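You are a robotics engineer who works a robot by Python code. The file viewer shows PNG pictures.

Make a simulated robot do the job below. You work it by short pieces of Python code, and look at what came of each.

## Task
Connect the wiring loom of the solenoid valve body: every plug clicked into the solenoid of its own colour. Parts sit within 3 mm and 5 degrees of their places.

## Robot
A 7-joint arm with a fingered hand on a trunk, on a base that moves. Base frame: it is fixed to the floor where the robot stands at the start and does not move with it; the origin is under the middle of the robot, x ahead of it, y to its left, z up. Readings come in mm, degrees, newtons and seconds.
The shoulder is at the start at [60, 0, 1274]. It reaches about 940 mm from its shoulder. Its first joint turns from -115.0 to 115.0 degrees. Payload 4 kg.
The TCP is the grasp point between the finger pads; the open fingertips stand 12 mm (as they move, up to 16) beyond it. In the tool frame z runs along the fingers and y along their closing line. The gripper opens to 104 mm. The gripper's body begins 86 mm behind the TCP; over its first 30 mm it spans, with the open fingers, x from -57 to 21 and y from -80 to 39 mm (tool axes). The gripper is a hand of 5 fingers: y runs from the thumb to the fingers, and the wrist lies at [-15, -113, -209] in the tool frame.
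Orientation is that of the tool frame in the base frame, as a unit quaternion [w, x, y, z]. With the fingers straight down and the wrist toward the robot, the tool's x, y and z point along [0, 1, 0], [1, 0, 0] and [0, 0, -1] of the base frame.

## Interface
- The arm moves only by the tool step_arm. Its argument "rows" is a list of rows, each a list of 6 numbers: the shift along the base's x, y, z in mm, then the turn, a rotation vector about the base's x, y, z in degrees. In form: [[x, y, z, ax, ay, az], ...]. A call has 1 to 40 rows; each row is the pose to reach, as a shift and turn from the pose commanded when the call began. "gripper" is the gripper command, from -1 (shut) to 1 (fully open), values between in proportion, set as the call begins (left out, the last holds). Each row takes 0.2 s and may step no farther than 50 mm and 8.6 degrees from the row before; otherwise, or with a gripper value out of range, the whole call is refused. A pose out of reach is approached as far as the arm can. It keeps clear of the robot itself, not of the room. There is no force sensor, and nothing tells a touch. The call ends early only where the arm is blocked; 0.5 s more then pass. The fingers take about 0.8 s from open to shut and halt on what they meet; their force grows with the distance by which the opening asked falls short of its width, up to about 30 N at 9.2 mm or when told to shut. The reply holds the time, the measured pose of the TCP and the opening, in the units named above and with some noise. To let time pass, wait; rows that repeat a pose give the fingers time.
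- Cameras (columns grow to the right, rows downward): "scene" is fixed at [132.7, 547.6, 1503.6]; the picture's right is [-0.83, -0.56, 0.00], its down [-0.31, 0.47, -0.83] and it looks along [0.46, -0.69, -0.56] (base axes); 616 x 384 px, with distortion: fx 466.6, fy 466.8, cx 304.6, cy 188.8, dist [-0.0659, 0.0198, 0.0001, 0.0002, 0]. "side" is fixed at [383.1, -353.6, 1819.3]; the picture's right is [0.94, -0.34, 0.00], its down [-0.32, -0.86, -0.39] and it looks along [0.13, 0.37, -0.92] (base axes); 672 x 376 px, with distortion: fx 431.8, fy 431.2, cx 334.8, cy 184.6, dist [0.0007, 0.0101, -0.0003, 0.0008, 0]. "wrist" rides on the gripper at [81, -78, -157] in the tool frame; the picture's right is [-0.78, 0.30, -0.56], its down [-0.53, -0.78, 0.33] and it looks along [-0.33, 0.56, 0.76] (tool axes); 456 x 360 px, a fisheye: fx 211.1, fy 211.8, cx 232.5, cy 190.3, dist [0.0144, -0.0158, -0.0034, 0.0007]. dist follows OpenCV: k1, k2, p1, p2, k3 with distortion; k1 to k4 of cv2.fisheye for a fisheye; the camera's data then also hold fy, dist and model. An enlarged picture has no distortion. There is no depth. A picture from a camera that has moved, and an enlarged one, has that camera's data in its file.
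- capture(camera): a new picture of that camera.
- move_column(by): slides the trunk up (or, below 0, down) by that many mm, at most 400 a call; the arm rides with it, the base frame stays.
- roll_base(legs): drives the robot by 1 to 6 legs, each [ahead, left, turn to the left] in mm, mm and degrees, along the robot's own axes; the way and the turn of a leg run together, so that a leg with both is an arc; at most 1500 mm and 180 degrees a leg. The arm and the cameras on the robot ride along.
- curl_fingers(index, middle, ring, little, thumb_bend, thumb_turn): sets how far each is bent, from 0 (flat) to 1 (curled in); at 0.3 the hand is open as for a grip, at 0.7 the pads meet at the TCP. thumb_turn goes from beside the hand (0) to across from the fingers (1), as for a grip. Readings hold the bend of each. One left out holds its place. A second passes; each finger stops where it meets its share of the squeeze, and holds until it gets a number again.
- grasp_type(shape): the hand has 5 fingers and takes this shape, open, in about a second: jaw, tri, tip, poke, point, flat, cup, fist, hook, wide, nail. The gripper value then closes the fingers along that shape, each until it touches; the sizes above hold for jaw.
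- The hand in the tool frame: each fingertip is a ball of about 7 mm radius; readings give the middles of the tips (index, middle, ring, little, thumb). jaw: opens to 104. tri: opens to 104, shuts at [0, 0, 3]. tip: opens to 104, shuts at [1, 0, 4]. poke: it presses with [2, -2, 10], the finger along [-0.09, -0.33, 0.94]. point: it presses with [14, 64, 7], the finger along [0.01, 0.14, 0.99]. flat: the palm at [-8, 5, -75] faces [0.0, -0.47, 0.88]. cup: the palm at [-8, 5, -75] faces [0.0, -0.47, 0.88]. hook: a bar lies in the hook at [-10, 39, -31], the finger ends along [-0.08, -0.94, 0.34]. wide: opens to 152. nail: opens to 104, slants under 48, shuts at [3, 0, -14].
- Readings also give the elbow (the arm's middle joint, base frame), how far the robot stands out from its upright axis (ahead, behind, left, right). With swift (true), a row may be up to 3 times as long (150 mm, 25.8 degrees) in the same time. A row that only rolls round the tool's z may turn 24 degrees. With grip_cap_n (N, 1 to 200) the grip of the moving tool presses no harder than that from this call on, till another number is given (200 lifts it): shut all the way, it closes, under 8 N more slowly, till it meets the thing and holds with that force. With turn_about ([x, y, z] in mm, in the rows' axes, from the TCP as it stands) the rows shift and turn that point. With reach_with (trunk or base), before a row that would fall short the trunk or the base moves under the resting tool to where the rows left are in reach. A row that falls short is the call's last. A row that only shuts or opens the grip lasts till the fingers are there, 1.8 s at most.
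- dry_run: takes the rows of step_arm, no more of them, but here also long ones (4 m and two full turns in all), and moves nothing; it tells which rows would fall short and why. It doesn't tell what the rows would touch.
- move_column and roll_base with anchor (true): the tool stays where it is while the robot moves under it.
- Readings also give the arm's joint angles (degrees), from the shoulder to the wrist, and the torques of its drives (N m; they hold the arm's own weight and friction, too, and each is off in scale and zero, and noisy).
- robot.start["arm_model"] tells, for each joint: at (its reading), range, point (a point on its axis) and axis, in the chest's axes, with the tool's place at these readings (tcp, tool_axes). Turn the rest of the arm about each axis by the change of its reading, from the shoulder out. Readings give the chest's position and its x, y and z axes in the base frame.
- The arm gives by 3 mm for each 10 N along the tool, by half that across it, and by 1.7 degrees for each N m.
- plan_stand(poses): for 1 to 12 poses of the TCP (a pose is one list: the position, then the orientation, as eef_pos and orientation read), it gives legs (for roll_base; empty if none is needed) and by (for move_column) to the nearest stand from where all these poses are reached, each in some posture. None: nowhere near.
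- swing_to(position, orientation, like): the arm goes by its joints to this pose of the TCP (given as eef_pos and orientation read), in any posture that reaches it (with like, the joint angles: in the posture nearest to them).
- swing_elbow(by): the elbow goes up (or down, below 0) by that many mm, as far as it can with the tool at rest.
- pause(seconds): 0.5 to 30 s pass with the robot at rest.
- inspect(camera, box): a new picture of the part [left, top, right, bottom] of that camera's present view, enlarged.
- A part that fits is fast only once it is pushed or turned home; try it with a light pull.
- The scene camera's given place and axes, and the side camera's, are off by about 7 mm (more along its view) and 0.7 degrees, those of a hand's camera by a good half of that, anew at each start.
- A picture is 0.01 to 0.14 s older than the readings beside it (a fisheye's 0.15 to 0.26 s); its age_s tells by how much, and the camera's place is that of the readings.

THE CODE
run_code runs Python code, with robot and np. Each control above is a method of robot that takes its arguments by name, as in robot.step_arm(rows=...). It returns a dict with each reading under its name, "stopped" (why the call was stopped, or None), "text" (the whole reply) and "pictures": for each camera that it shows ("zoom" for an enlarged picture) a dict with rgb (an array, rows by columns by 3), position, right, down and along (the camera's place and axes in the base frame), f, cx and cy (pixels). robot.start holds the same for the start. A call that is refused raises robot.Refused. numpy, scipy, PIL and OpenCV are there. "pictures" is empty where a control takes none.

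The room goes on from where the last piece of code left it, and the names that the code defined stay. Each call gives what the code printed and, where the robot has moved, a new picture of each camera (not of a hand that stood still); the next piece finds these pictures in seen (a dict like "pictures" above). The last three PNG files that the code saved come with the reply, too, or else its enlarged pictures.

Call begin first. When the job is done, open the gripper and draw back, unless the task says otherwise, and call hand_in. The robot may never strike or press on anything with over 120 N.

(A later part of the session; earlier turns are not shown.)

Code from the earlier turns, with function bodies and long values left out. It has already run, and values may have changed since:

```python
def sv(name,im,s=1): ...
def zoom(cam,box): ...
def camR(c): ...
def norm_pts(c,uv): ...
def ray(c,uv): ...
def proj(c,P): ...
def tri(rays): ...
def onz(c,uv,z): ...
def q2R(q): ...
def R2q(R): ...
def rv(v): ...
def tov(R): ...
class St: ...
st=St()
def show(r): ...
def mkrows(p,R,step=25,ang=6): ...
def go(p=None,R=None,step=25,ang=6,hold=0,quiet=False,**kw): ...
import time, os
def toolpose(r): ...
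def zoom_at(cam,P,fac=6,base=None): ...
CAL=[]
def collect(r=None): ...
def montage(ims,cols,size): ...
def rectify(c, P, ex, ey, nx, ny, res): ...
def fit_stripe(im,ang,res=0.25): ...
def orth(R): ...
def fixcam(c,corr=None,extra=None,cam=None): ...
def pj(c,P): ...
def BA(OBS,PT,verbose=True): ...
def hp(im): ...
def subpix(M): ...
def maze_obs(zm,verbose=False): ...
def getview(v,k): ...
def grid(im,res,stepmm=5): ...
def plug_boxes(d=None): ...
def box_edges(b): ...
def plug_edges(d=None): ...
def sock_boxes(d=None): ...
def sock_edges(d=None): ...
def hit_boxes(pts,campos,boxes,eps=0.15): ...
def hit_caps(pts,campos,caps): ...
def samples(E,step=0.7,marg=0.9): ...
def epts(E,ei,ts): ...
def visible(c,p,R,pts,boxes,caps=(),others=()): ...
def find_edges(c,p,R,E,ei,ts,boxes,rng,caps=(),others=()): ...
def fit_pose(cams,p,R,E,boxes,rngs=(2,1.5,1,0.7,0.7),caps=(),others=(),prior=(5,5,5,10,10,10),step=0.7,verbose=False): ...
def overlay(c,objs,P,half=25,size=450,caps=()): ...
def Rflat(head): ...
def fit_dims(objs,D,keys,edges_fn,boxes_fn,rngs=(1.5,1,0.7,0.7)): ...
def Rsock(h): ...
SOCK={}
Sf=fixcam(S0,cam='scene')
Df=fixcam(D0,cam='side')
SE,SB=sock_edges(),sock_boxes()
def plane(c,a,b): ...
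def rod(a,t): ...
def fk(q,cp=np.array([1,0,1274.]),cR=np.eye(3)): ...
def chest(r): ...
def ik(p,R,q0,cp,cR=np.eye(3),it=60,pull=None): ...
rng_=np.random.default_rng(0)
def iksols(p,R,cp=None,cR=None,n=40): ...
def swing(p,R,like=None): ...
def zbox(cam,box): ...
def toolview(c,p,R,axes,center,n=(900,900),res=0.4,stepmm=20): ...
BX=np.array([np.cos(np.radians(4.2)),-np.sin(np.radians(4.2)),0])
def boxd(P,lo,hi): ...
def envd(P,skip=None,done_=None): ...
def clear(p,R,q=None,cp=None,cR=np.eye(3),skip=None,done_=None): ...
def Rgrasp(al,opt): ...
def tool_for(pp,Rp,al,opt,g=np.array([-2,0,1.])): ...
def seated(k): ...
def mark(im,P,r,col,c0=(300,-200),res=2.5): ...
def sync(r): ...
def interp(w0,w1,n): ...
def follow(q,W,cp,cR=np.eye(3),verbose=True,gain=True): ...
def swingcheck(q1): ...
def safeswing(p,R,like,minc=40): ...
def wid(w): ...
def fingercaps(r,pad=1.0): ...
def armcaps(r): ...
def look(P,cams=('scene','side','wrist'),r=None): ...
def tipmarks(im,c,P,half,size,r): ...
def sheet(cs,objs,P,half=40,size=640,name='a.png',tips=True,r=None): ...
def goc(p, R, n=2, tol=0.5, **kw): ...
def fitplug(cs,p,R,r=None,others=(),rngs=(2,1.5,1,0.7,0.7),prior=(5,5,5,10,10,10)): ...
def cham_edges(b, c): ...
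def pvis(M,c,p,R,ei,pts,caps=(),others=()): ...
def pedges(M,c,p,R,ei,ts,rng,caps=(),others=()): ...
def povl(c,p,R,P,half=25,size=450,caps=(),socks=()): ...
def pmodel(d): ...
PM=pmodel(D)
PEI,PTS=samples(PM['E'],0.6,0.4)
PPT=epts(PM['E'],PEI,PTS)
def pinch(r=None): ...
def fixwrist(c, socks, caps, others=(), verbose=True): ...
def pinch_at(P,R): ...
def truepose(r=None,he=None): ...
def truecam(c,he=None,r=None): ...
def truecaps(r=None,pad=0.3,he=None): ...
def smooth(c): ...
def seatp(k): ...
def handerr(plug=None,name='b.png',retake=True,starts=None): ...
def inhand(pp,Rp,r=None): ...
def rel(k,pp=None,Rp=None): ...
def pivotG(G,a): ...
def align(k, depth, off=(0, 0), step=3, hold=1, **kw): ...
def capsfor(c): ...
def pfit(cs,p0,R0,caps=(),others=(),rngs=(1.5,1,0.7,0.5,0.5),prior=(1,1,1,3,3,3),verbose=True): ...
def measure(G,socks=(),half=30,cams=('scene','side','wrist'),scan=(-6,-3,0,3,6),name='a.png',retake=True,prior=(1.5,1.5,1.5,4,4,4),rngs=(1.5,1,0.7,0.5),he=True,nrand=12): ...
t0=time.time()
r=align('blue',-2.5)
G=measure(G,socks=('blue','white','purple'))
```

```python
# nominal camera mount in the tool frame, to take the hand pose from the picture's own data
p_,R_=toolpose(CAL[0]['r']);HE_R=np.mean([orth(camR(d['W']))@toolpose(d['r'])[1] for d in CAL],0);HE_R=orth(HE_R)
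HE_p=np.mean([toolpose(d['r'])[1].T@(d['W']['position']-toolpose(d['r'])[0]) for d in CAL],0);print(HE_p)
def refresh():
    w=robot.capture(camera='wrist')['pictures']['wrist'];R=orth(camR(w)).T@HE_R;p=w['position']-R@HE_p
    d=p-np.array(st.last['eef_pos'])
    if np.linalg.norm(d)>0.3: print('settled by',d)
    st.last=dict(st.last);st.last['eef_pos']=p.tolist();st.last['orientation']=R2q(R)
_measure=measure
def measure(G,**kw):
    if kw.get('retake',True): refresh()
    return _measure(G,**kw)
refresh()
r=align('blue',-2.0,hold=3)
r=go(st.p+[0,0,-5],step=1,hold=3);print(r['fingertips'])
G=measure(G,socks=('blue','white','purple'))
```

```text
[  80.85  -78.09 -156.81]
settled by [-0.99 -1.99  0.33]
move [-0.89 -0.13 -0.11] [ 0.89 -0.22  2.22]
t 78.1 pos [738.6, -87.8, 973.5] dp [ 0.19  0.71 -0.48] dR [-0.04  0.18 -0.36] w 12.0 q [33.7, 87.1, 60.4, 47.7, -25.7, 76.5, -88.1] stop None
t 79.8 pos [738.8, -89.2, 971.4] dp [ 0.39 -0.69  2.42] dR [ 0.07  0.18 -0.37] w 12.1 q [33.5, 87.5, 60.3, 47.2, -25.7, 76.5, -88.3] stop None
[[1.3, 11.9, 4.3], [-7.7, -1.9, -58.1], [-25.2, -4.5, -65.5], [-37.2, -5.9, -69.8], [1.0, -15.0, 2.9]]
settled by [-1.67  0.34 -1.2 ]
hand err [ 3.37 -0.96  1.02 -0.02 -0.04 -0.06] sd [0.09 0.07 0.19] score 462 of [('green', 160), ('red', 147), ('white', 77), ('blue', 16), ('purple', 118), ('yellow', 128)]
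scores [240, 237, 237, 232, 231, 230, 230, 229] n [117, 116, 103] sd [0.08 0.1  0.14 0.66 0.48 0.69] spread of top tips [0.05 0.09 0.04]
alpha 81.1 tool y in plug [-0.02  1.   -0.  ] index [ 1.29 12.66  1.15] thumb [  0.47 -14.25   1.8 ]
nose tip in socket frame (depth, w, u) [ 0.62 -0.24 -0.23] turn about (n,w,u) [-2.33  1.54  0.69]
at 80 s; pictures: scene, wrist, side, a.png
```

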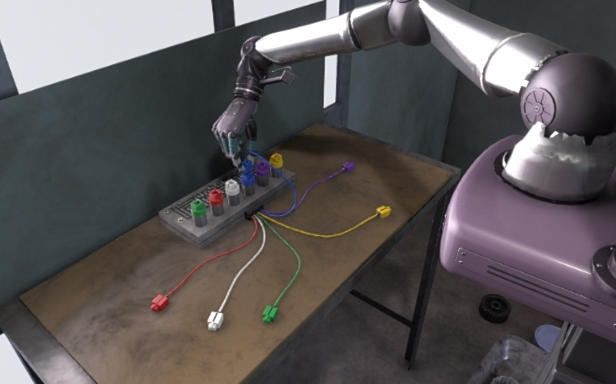

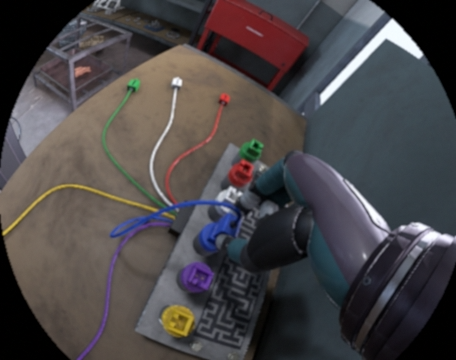

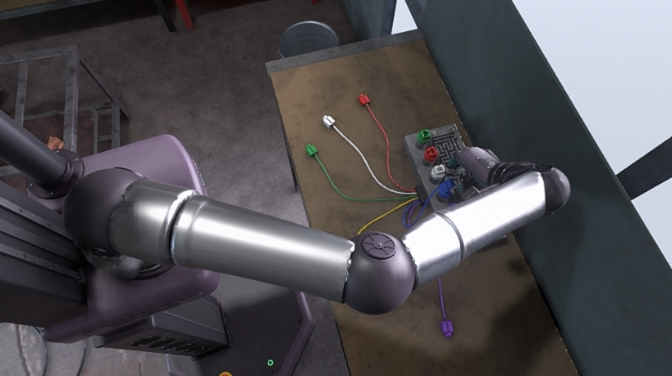

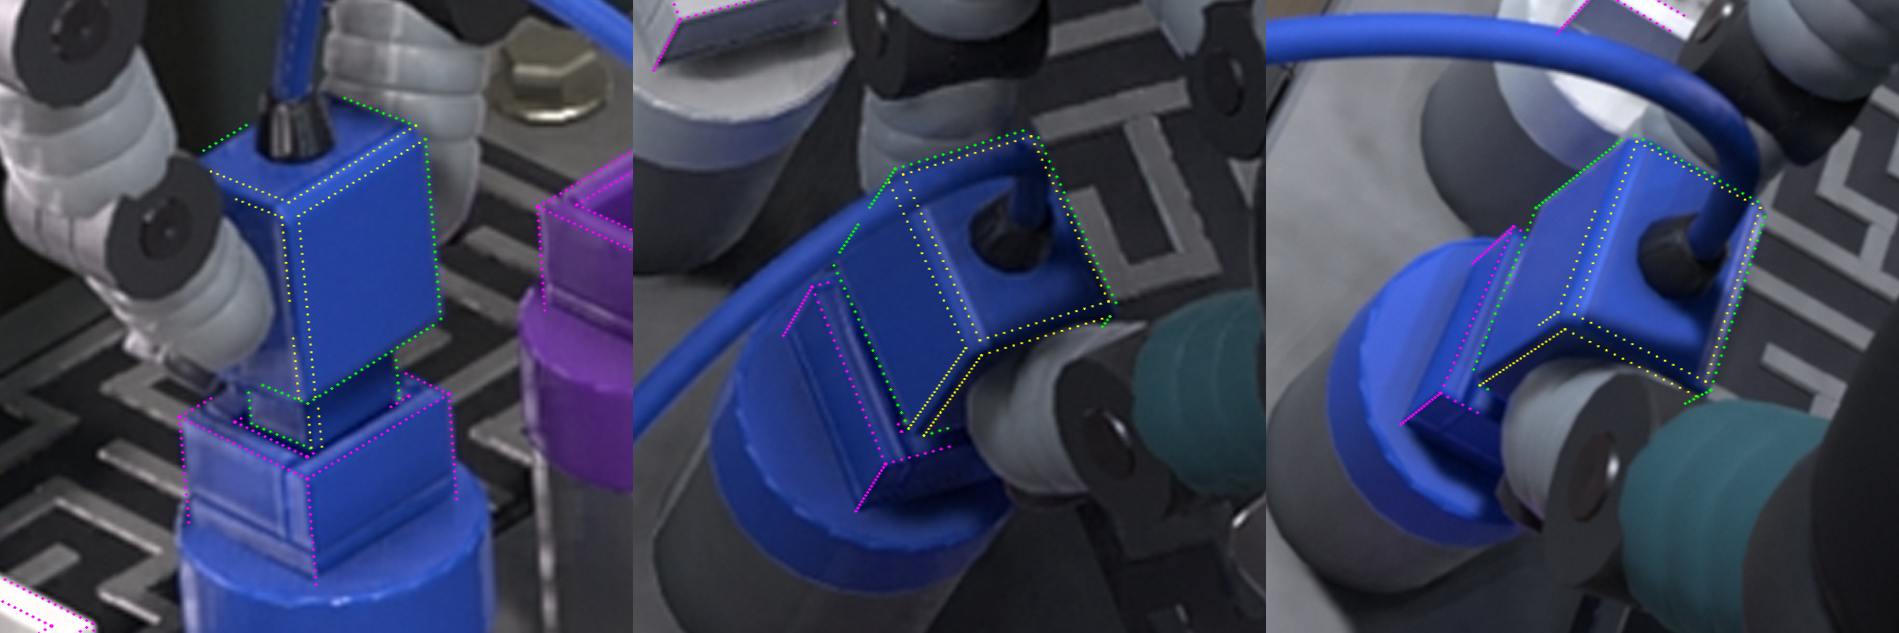

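```python
def crop(c,P,half,size):
    return overlay(c,[],P,half,size)
def bright(im,g=0.7): return (255*(im/255.)**g).astype(np.uint8)
sv('a.png',montage([bright(crop(truecam(c),SOCK['blue'][0]+[0,0,2],16,630)) for c in st.cs],3,630))
print(st.last['joint torques'])
```

```text
[-0.78, -19.59, 4.34, -3.14, 0.52, -0.07, -0.04]
at 80 s; pictures: a.png
```

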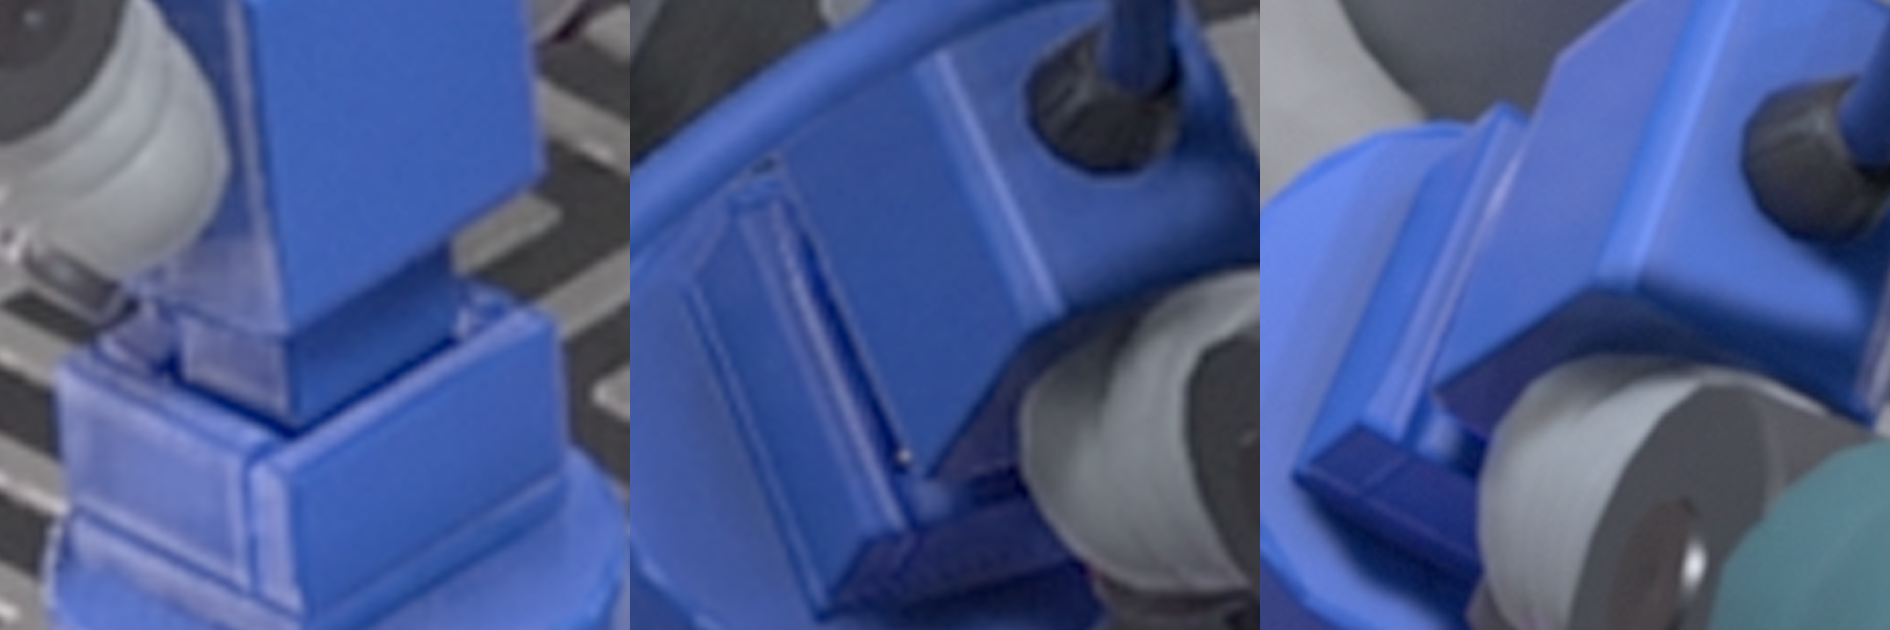

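```python
def wiggle(radii=(0.7,1.1),dz=0,n=8,tw=0):
    rows=[];N=len(radii)*n
    for j,rad in enumerate(radii):
        for i in range(n):
            a=2*np.pi*i/n;rows.append([rad*np.cos(a),rad*np.sin(a),dz*(j*n+i+1)/N,0,0,tw*np.sin(2*a)])
    rows+=[[0,0,dz,0,0,0]]*3
    r=robot.step_arm(rows=[[float(x) for x in q] for q in rows]);st.p=st.p+[0,0,dz];st.last=r;show(r);return r
def turn_about(P,v,dp=(0,0,0),**kw):
    p,R=truepose();Q=rv(v);return go(st.p+(Q@(p-P)+P-p)+np.array(dp),Q@st.R,**kw)
tipP=st.plug[0]+st.plug[1]@[18.8,0,0]
turn_about(tipP,[0,0,-1.5],[0,0,1.0],hold=1)
r=wiggle();print(r['joint torques'])
G=measure(G,socks=('blue','white','purple'),scan=(-3,0,3))
```

```text
t 80.6 pos [738.6, -89.2, 971.6] dp [ 0.18 -0.59  1.62] dR [-0.13  0.33  0.11] w 12.0 q [34.0, 87.3, 60.2, 48.1, -25.5, 75.5, -87.3] stop None
t 84.5 pos [738.2, -87.3, 970.7] dp [-0.22  1.31  0.72] dR [-0.14  0.33 -0.  ] w 12.0 q [34.0, 87.2, 60.1, 48.2, -25.3, 75.4, -87.3] stop None
[-0.35, -20.64, 5.29, -2.62, 0.65, 0.01, -0.02]
settled by [-0.2  -1.22  0.52]
hand err [ 1.92 -1.32 -0.08 -0.02 -0.04 -0.07] sd [0.09 0.07 0.18] score 484 of [('green', 161), ('red', 160), ('white', 82), ('blue', 32), ('purple', 120), ('yellow', 127)]
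scores [237, 236, 235, 233, 232, 229, 229, 220] n [114, 109, 99] sd [0.09 0.1  0.14 0.67 0.49 0.69] spread of top tips [0.13 0.08 0.03]
alpha 78.5 tool y in plug [-0.02  1.    0.  ] index [ 1.21 12.61  0.98] thumb [  0.44 -14.31   1.54]
nose tip in socket frame (depth, w, u) [ 0.82 -0.19  0.16] turn about (n,w,u) [-1.32 -0.97  0.64]
at 85 s; pictures: scene, wrist, side, a.png
```

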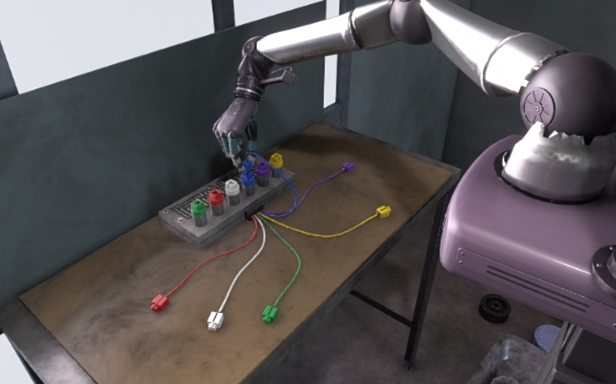

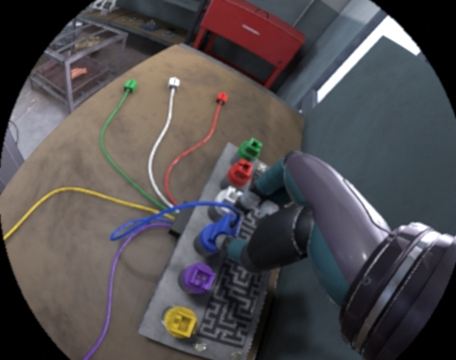

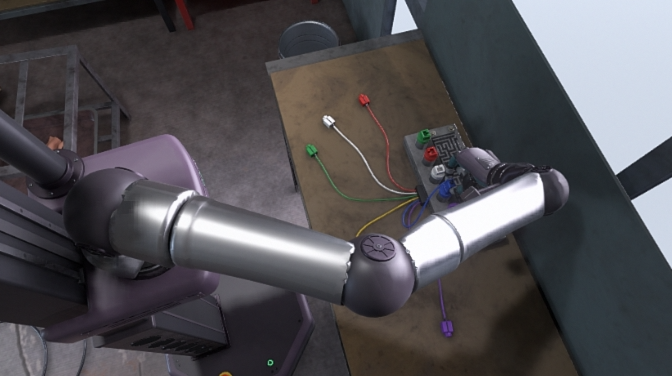

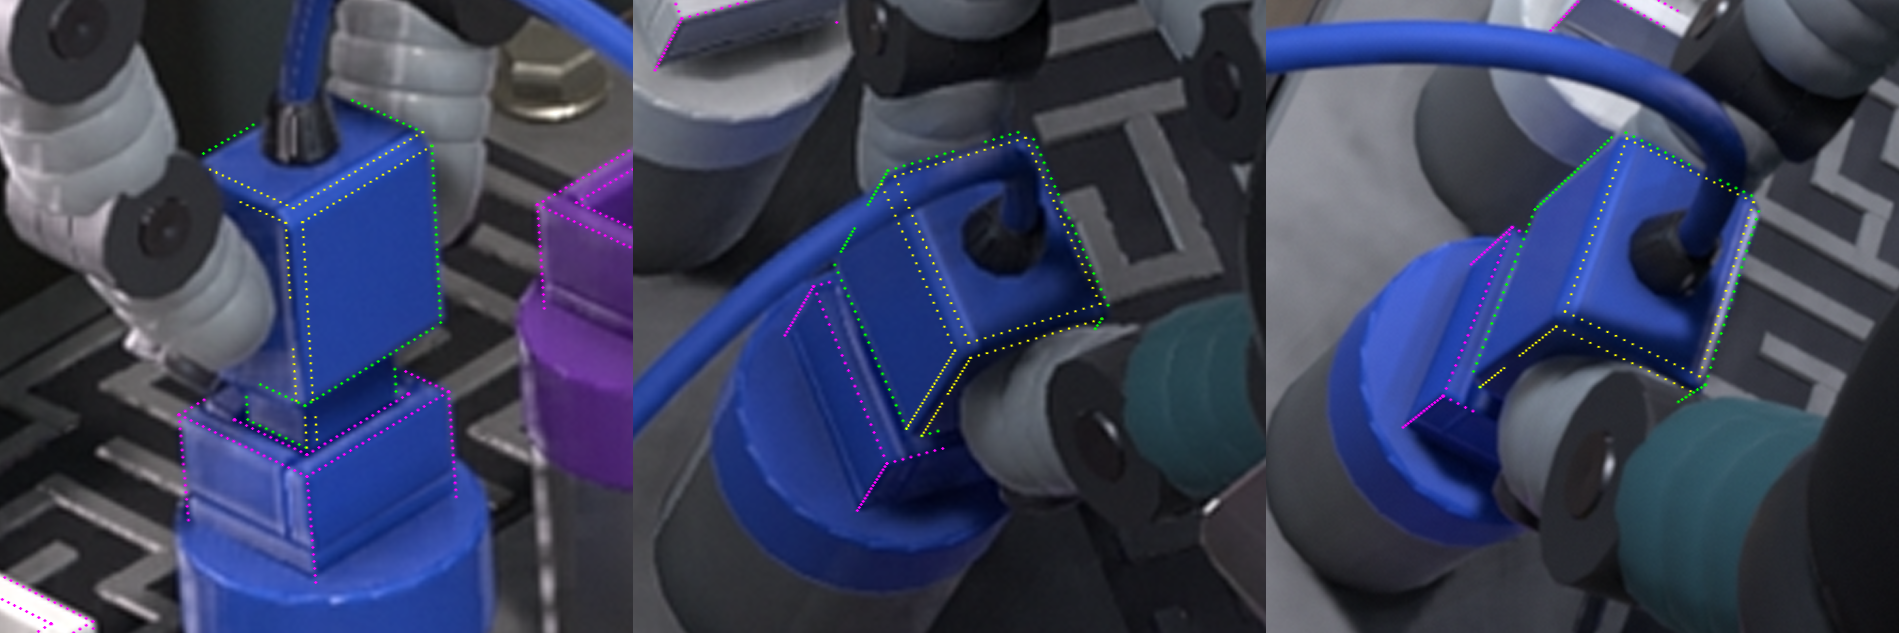

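```python
r=go(st.p+[0,0,-3]+BX*0.3,step=1,hold=3);print(r['fingertips'],r['joint torques'])
G=measure(G,socks=('blue','white','purple'),scan=(-3,0,3),nrand=8)
```

```text
t 86.0 pos [738.8, -87.7, 969.1] dp [0.08 0.93 2.12] dR [-0.14  0.33 -0.  ] w 12.1 q [34.2, 88.9, 62.3, 47.5, -28.1, 75.6, -86.7] stop None
[[1.3, 11.9, 4.3], [-7.7, -1.9, -58.1], [-25.2, -4.5, -65.5], [-37.2, -5.9, -69.8], [1.0, -15.0, 2.9]] [-0.76, -17.22, 4.5, -2.03, 0.32, -0.21, -0.11]
settled by [-0.47 -1.3   1.76]
hand err [ 2.07 -0.62 -0.52  0.01 -0.04 -0.14] sd [0.09 0.07 0.18] score 483 of [('green', 159), ('red', 162), ('white', 84), ('blue', 31), ('purple', 119), ('yellow', 121)]
scores [215, 214, 214, 213, 212, 209, 207, 203] n [109, 118, 99] sd [0.08 0.1  0.16 0.72 0.54 0.61] spread of top tips [0.19 0.04 0.07]
alpha 82.0 tool y in plug [-0.02  1.   -0.06] index [ 1.47 12.54  0.61] thumb [  0.61 -14.31   2.69]
nose tip in socket frame (depth, w, u) [ 1.29  0.2  -0.81] turn about (n,w,u) [2.07 2.57 0.65]
at 86 s; pictures: scene, wrist, side, a.png
```

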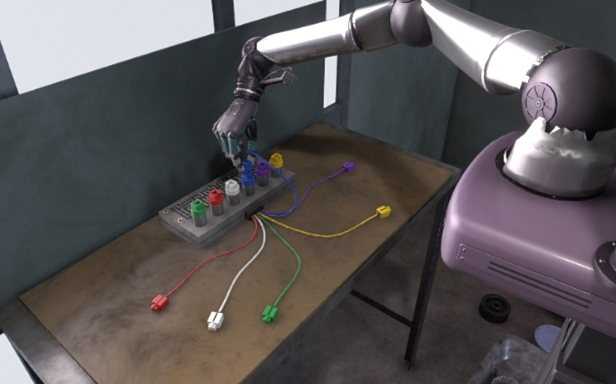

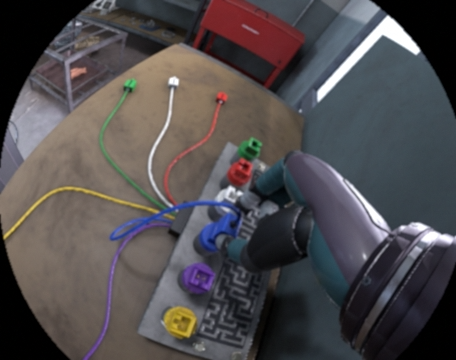

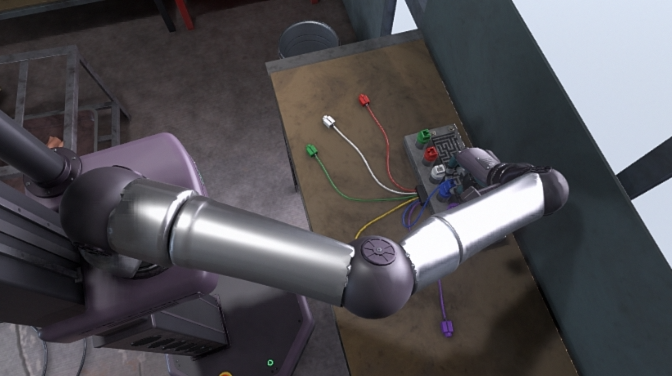

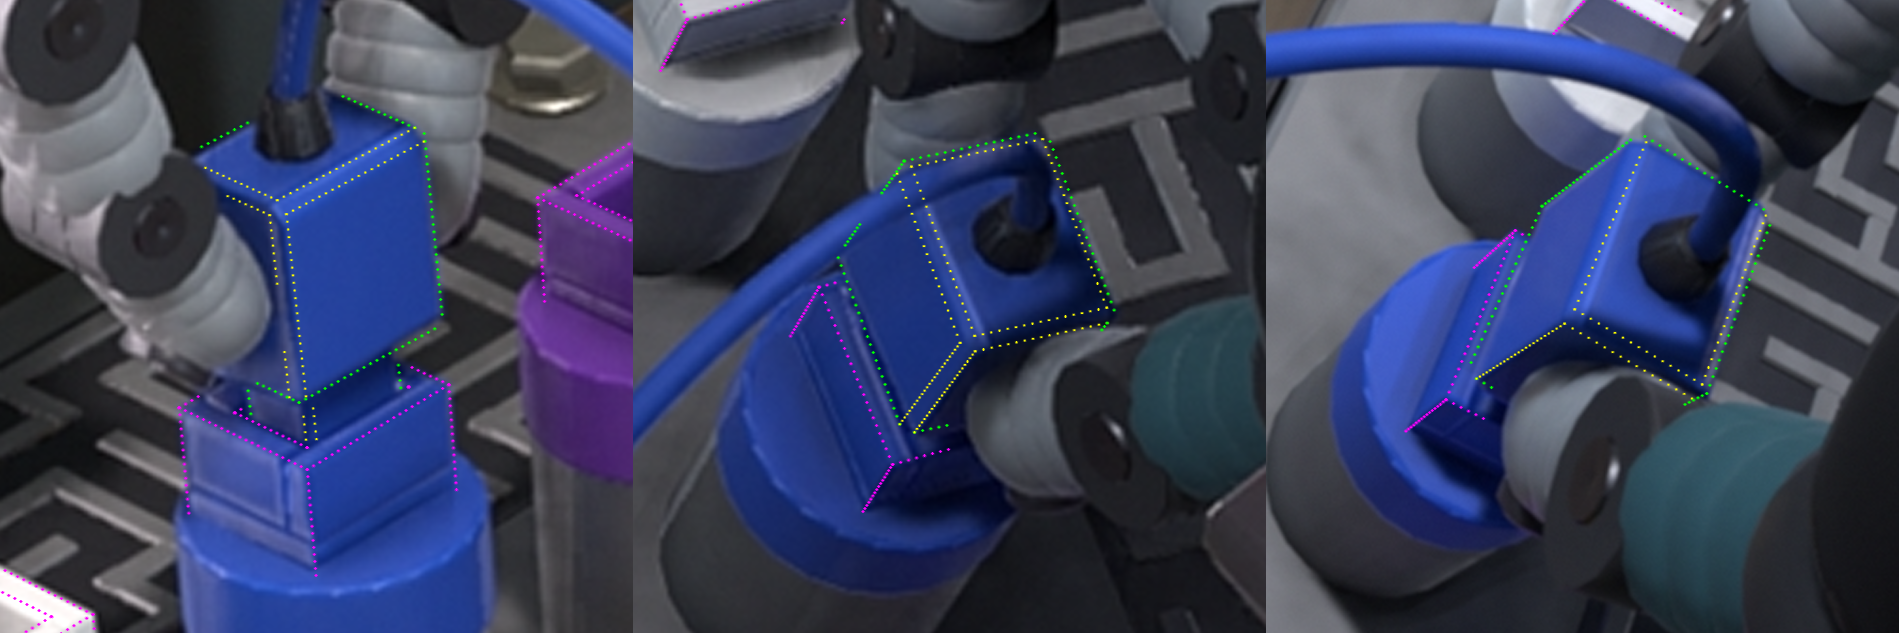

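```python
def avgzoom(cam,P,n=3):
    zs=[zoom_at(cam,P,6,Sf if cam=='scene' else Df) for i in range(n)];z=dict(zs[0]);z['rgb']=np.mean([q['rgb'] for q in zs],0).astype(np.uint8);return fixcam(z)
def stretch(im):
    g=im.astype(float).mean(2);lo,hi=np.percentile(g,[0.5,97]);return np.repeat((np.clip((g-lo)/(hi-lo),0,1)**0.8*255).astype(np.uint8)[...,None],3,2)
P=SOCK['blue'][0]+[0,0,1]
c1=avgzoom('scene',P);c2=avgzoom('side',P)
sv('a.png',montage([stretch(crop(c,P,15,900)) for c in (c1,c2)],2,900))
sv('b.png',montage([stretch(crop(truecam(c),SOCK[k][0],14,630)) for k,c in st.Z if k in('red','purple','yellow')],3,630))
```

```text
at 86 s; pictures: a.png, b.png
```

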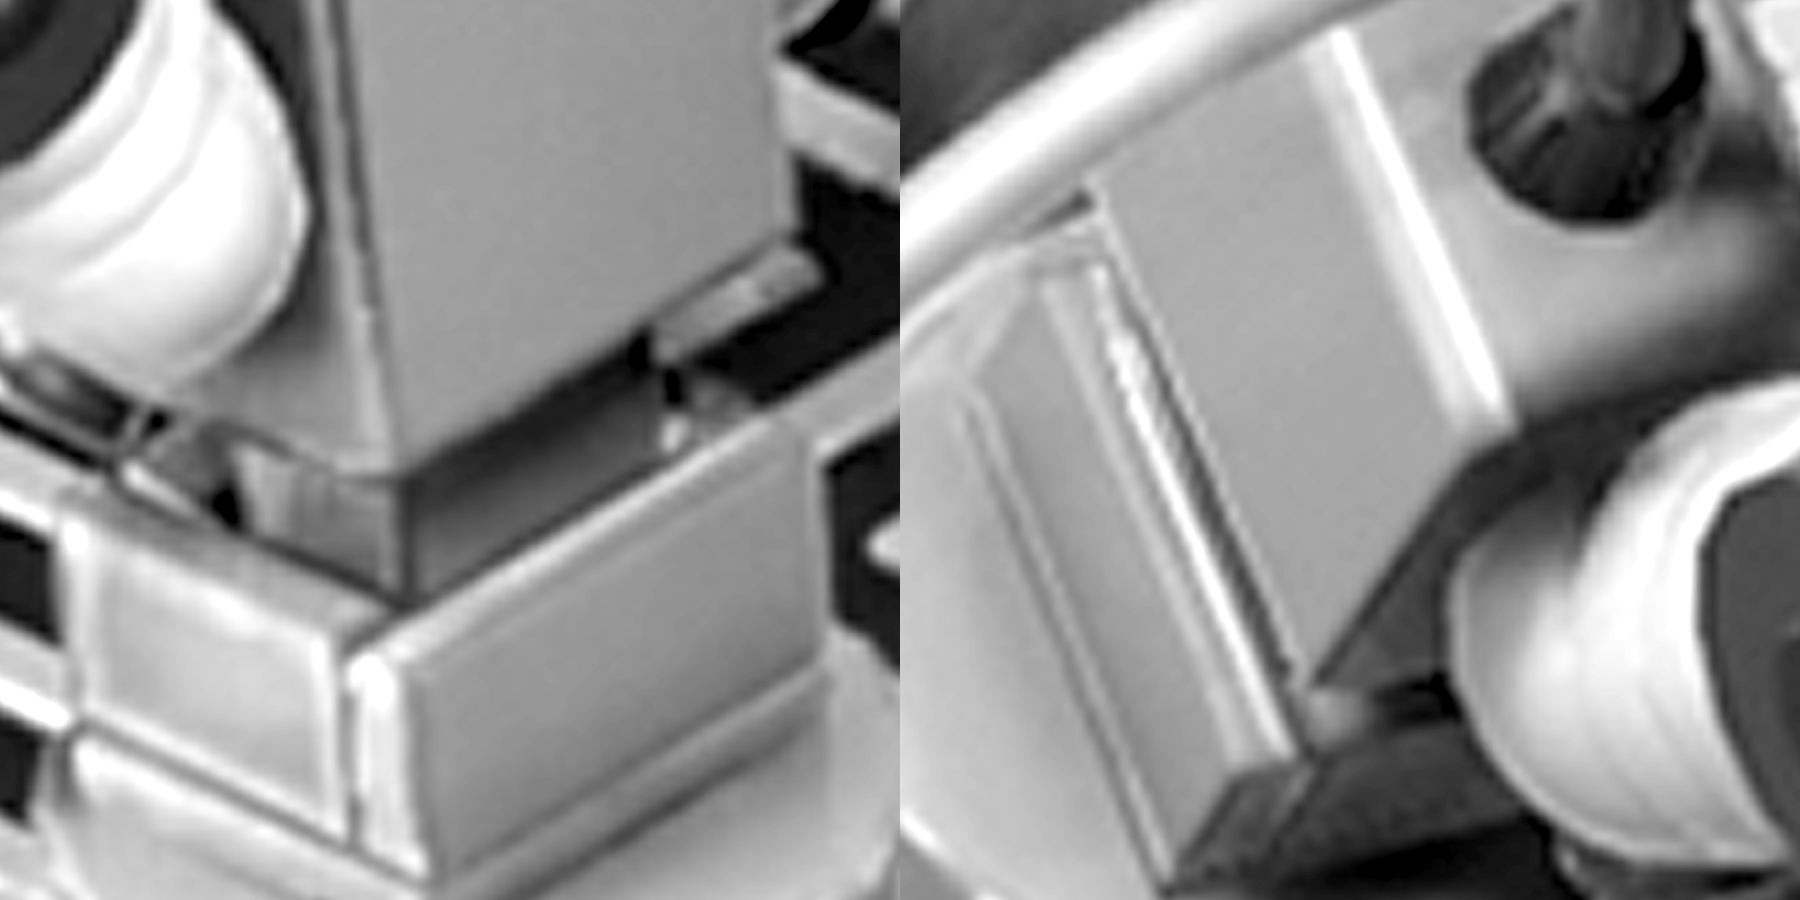

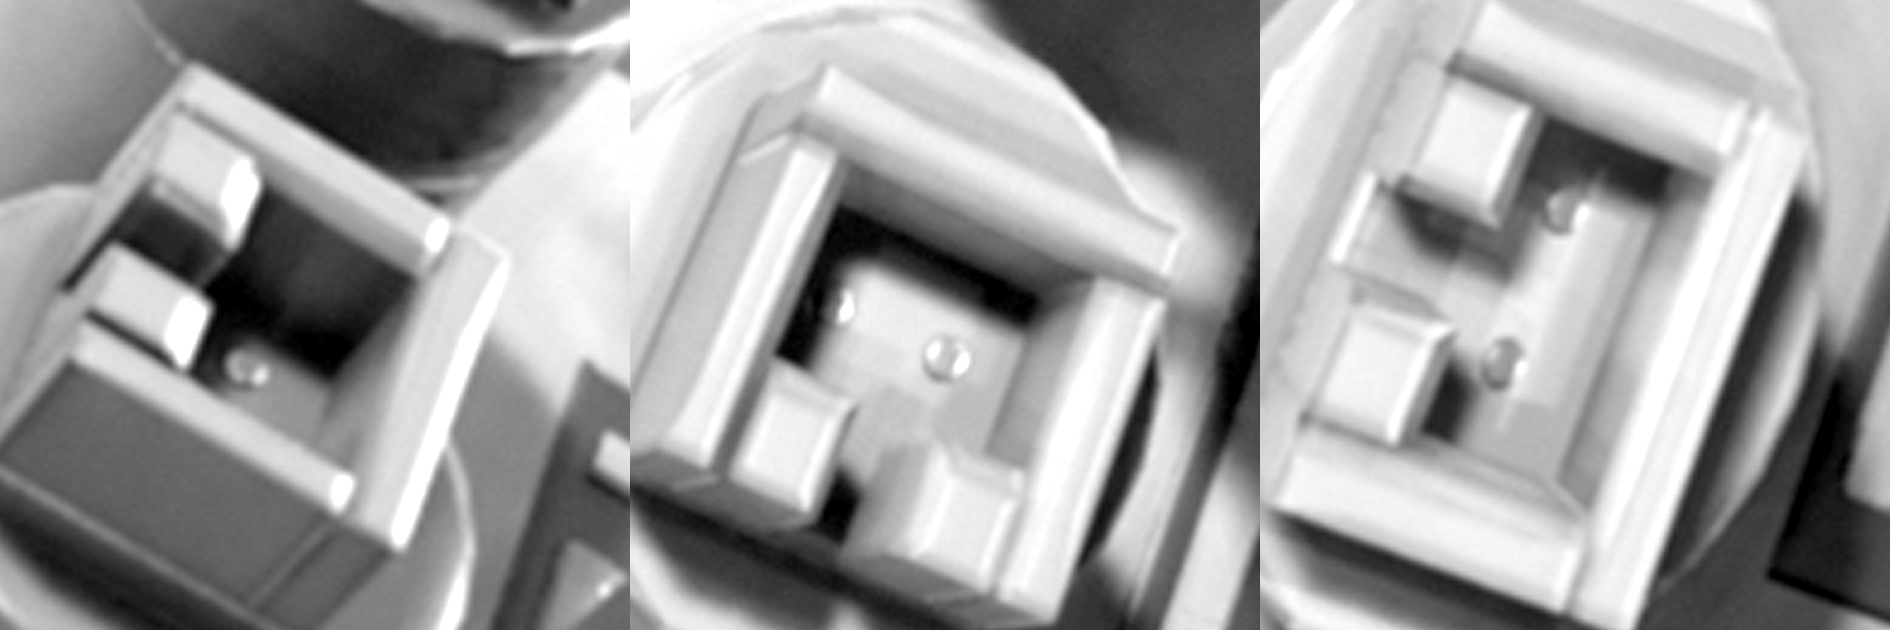

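```python
go(st.p-BX*0.7,hold=1,quiet=True)
r=wiggle((0.4,),dz=-3,tw=1.0);print(r['fingertips'],r['joint torques'])
G=measure(G,socks=('blue','white','purple'),scan=(-3,0,3),nrand=8)
```

```text
t 88.9 pos [738.0, -88.4, 967.8] dp [-0.02  0.18  3.82] dR [ 0.06  0.1  -0.37] w 12.1 q [34.3, 89.0, 62.1, 47.7, -27.9, 75.3, -86.8] stop None
[[1.3, 11.9, 4.3], [-7.7, -1.9, -58.1], [-25.2, -4.5, -65.5], [-37.2, -5.9, -69.8], [1.0, -15.0, 2.9]] [-1.01, -16.74, 3.44, -1.83, 0.01, -0.41, -0.15]
settled by [0.18 1.   0.86]
hand err [ 2.66 -0.79 -2.03  0.24 -0.06  0.04] sd [0.09 0.08 0.2 ] score 401 of [('green', 158), ('red', 164), ('white', 83), ('blue', 14), ('purple', 101), ('yellow', 95)]
scores [218, 216, 209, 207, 172, 163, 154, 154] n [112, 104, 94] sd [0.08 0.12 0.15 0.77 0.54 0.6 ] spread of top tips [0.27 0.92 0.31]
alpha 79.4 tool y in plug [-0.07  1.   -0.05] index [ 3.32 14.27  1.2 ] thumb [  3.85 -12.59   3.15]
nose tip in socket frame (depth, w, u) [ 2.55 -0.69 -0.26] turn about (n,w,u) [ 1.91 -0.03 -1.71]
at 89 s; pictures: scene, wrist, side, a.png
```

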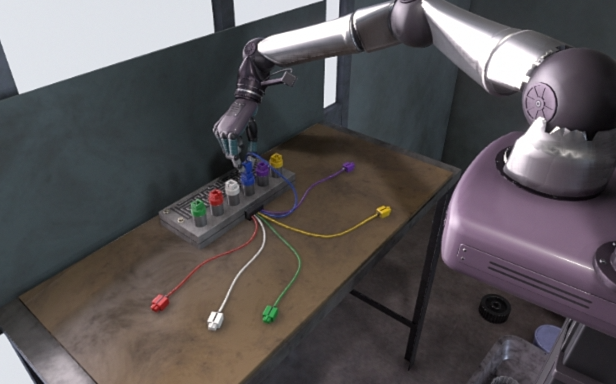

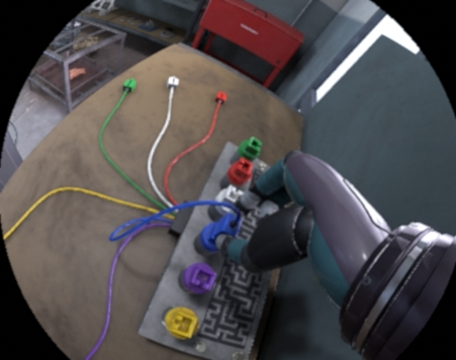

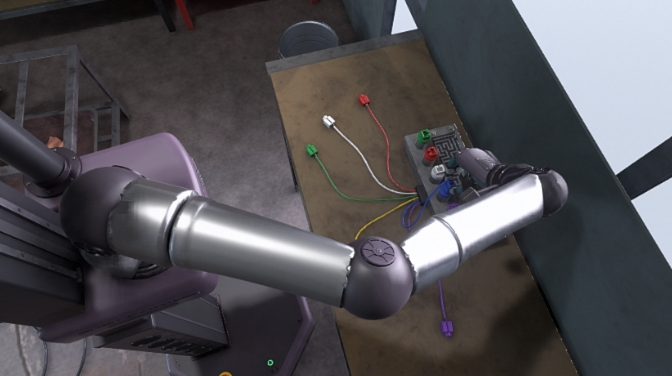

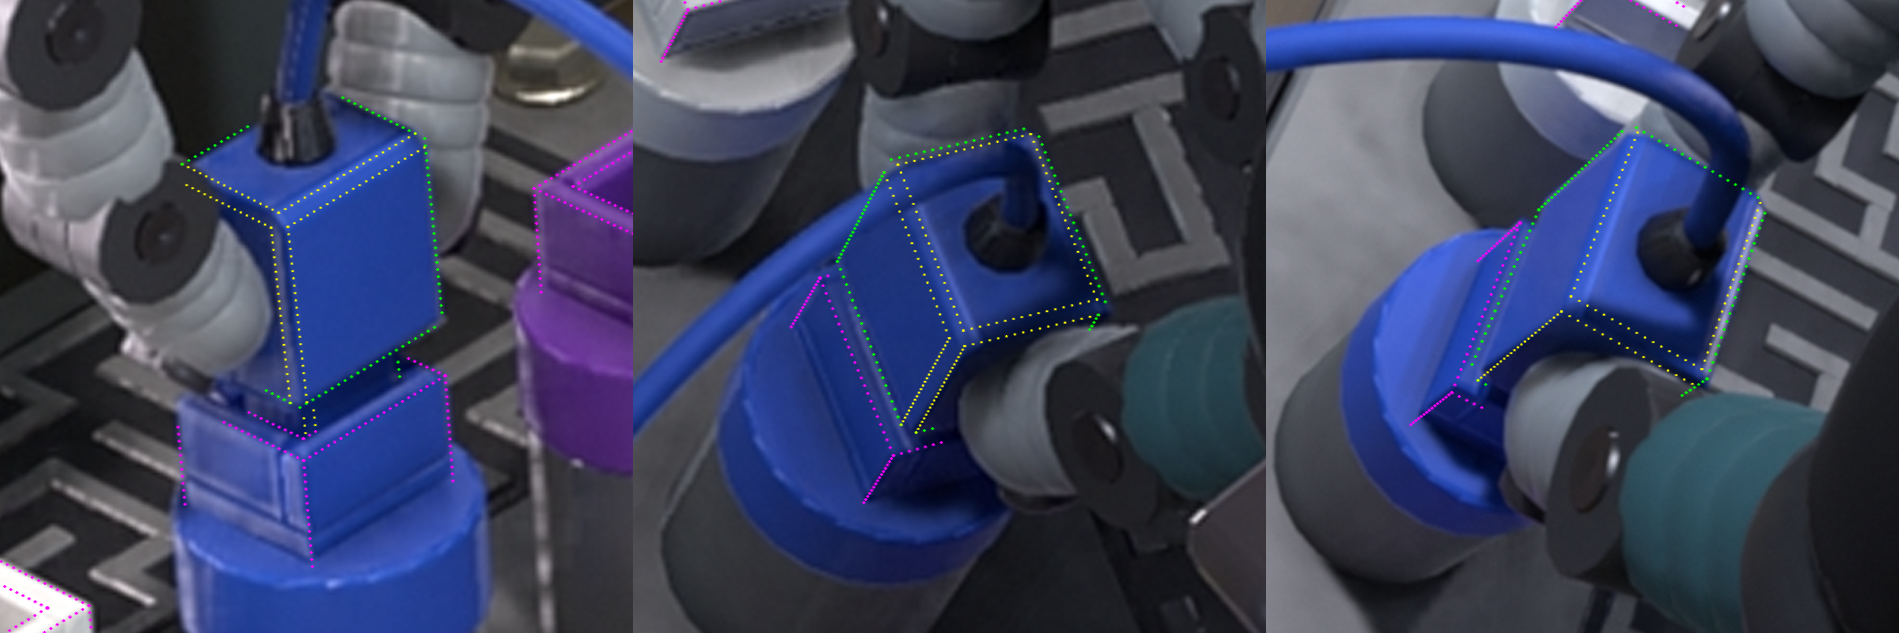

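```python
r=wiggle((0.4,),dz=-3,tw=1.0);print(r['fingertips'],r['joint torques'])
st.he=np.array([2.3,-0.9,0,0,0,0.])
G=measure(G,socks=('blue','white','purple'),scan=(-3,0,3),nrand=8)
```

```text
t 91.2 pos [738.8, -87.5, 966.6] dp [0.78 1.08 5.62] dR [ 0.19 -0.03 -0.15] w 12.2 q [34.3, 89.2, 61.9, 47.6, -27.8, 75.1, -87.2] stop None
[[1.3, 11.9, 4.3], [-7.7, -1.9, -58.1], [-25.2, -4.5, -65.5], [-37.2, -5.9, -69.8], [1.0, -15.0, 2.9]] [-0.82, -16.98, 4.13, -2.72, 0.07, -0.2, -0.19]
settled by [-1.19 -1.21 -0.51]
hand err [ 2.07 -1.08 -0.7   0.05 -0.04 -0.29] sd [0.08 0.06 0.18] score 468 of [('green', 162), ('red', 159), ('white', 77), ('blue', 11), ('purple', 117), ('yellow', 129)]
scores [213, 213, 212, 207, 202, 195, 192, 191] n [101, 98, 91] sd [0.09 0.12 0.14 0.76 0.56 0.64] spread of top tips [0.56 0.26 0.24]
alpha 80.2 tool y in plug [-0.05  1.   -0.05] index [ 0.98 12.67  0.63] thumb [  1.08 -14.2    2.48]
nose tip in socket frame (depth, w, u) [ 6.36 -0.69 -0.84] turn about (n,w,u) [ 1.83  0.64 -1.12]
at 91 s; pictures: scene, wrist, side, a.png
```

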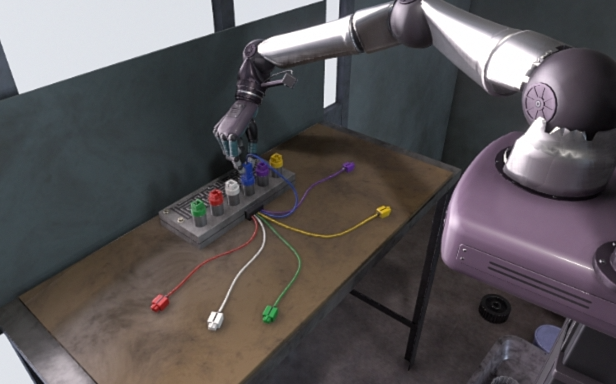

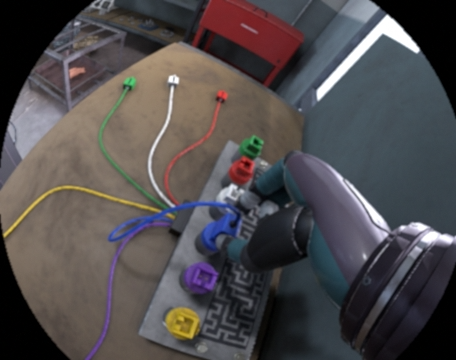

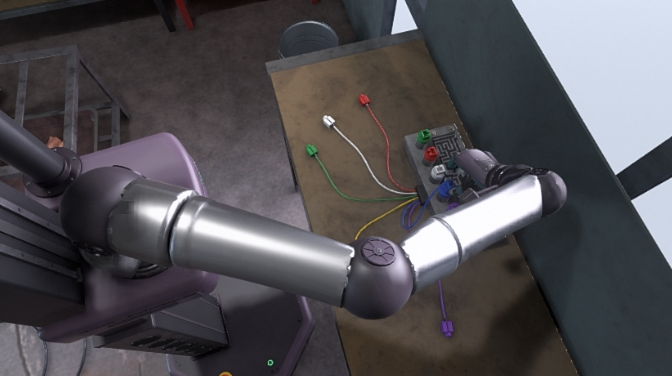

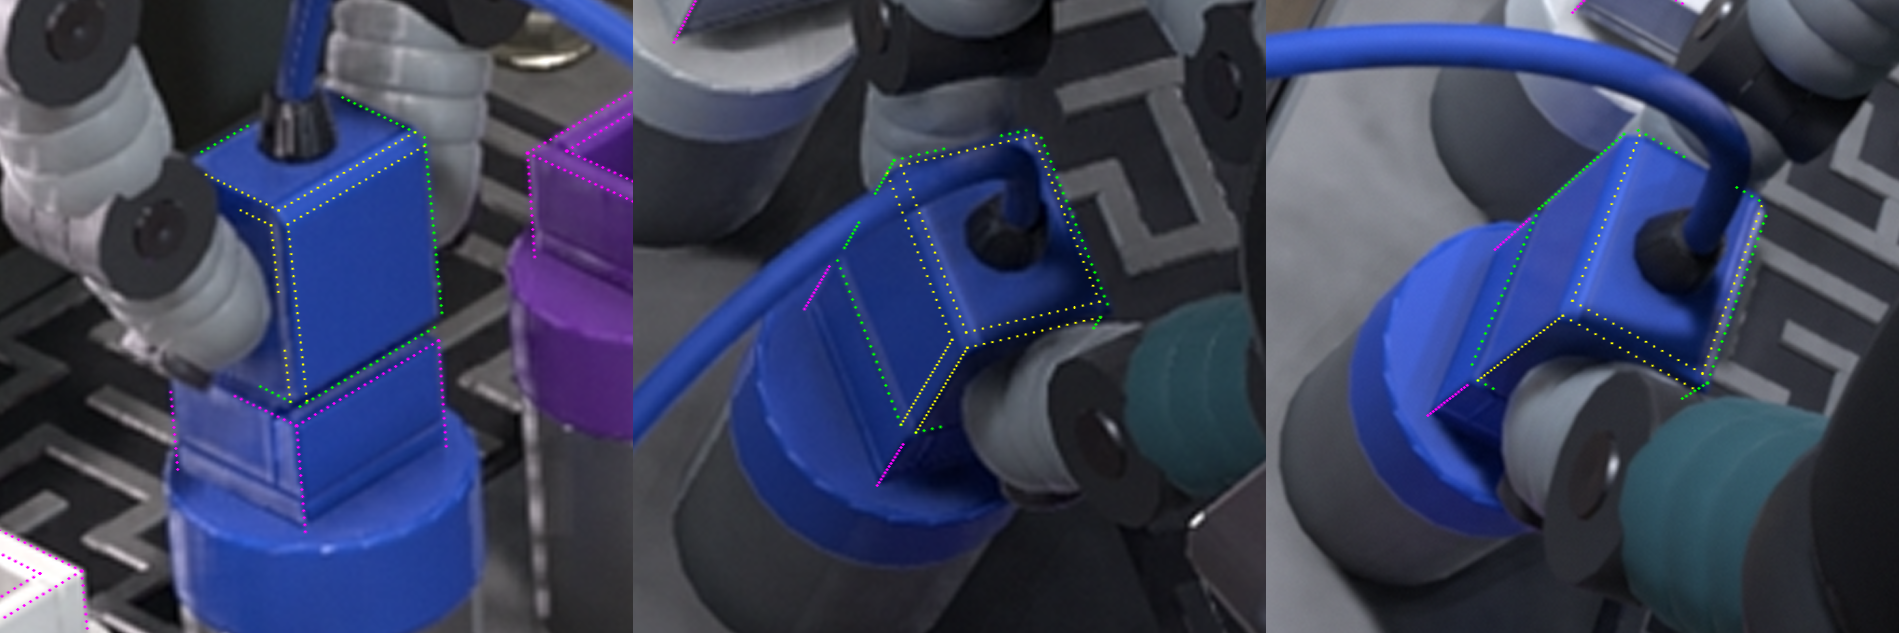

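```python
r=go(st.p+[0,0,-4],step=1,hold=3);print(r['fingertips'],r['joint torques'])
G=measure(G,socks=('blue','white','purple'),scan=(-3,0,3),nrand=8)
P=SOCK['blue'][0]+[0,0,1];sv('b.png',stretch(crop(avgzoom('scene',P,2),P,15,700)))
```

```text
t 92.7 pos [739.1, -87.9, 964.0] dp [1.08 0.68 7.02] dR [ 0.19 -0.03 -0.15] w 12.2 q [34.0, 89.6, 61.8, 47.0, -27.7, 75.2, -87.5] stop None
[[1.3, 11.9, 4.3], [-7.7, -1.9, -58.1], [-25.2, -4.5, -65.5], [-37.2, -5.9, -69.8], [1.0, -15.0, 2.9]] [-0.6, -15.52, 2.18, -2.46, -0.48, -0.79, -0.25]
settled by [-1.03  0.    0.54]
hand err [ 1.89 -1.77 -0.76 -0.03 -0.03 -0.15] sd [0.08 0.06 0.18] score 464 of [('green', 160), ('red', 157), ('white', 75), ('blue', 10), ('purple', 119), ('yellow', 124)]
scores [201, 201, 201, 196, 196, 194, 188, 178] n [94, 98, 86] sd [0.09 0.12 0.15 0.82 0.57 0.63] spread of top tips [0.08 0.17 0.02]
alpha 80.2 tool y in plug [-0.06  1.   -0.05] index [ 1.33 12.62  0.83] thumb [  1.6  -14.26   2.62]
nose tip in socket frame (depth, w, u) [ 7.54 -0.59 -0.72] turn about (n,w,u) [ 1.44  0.62 -1.45]
at 93 s; pictures: scene, wrist, side, a.png, b.png
```

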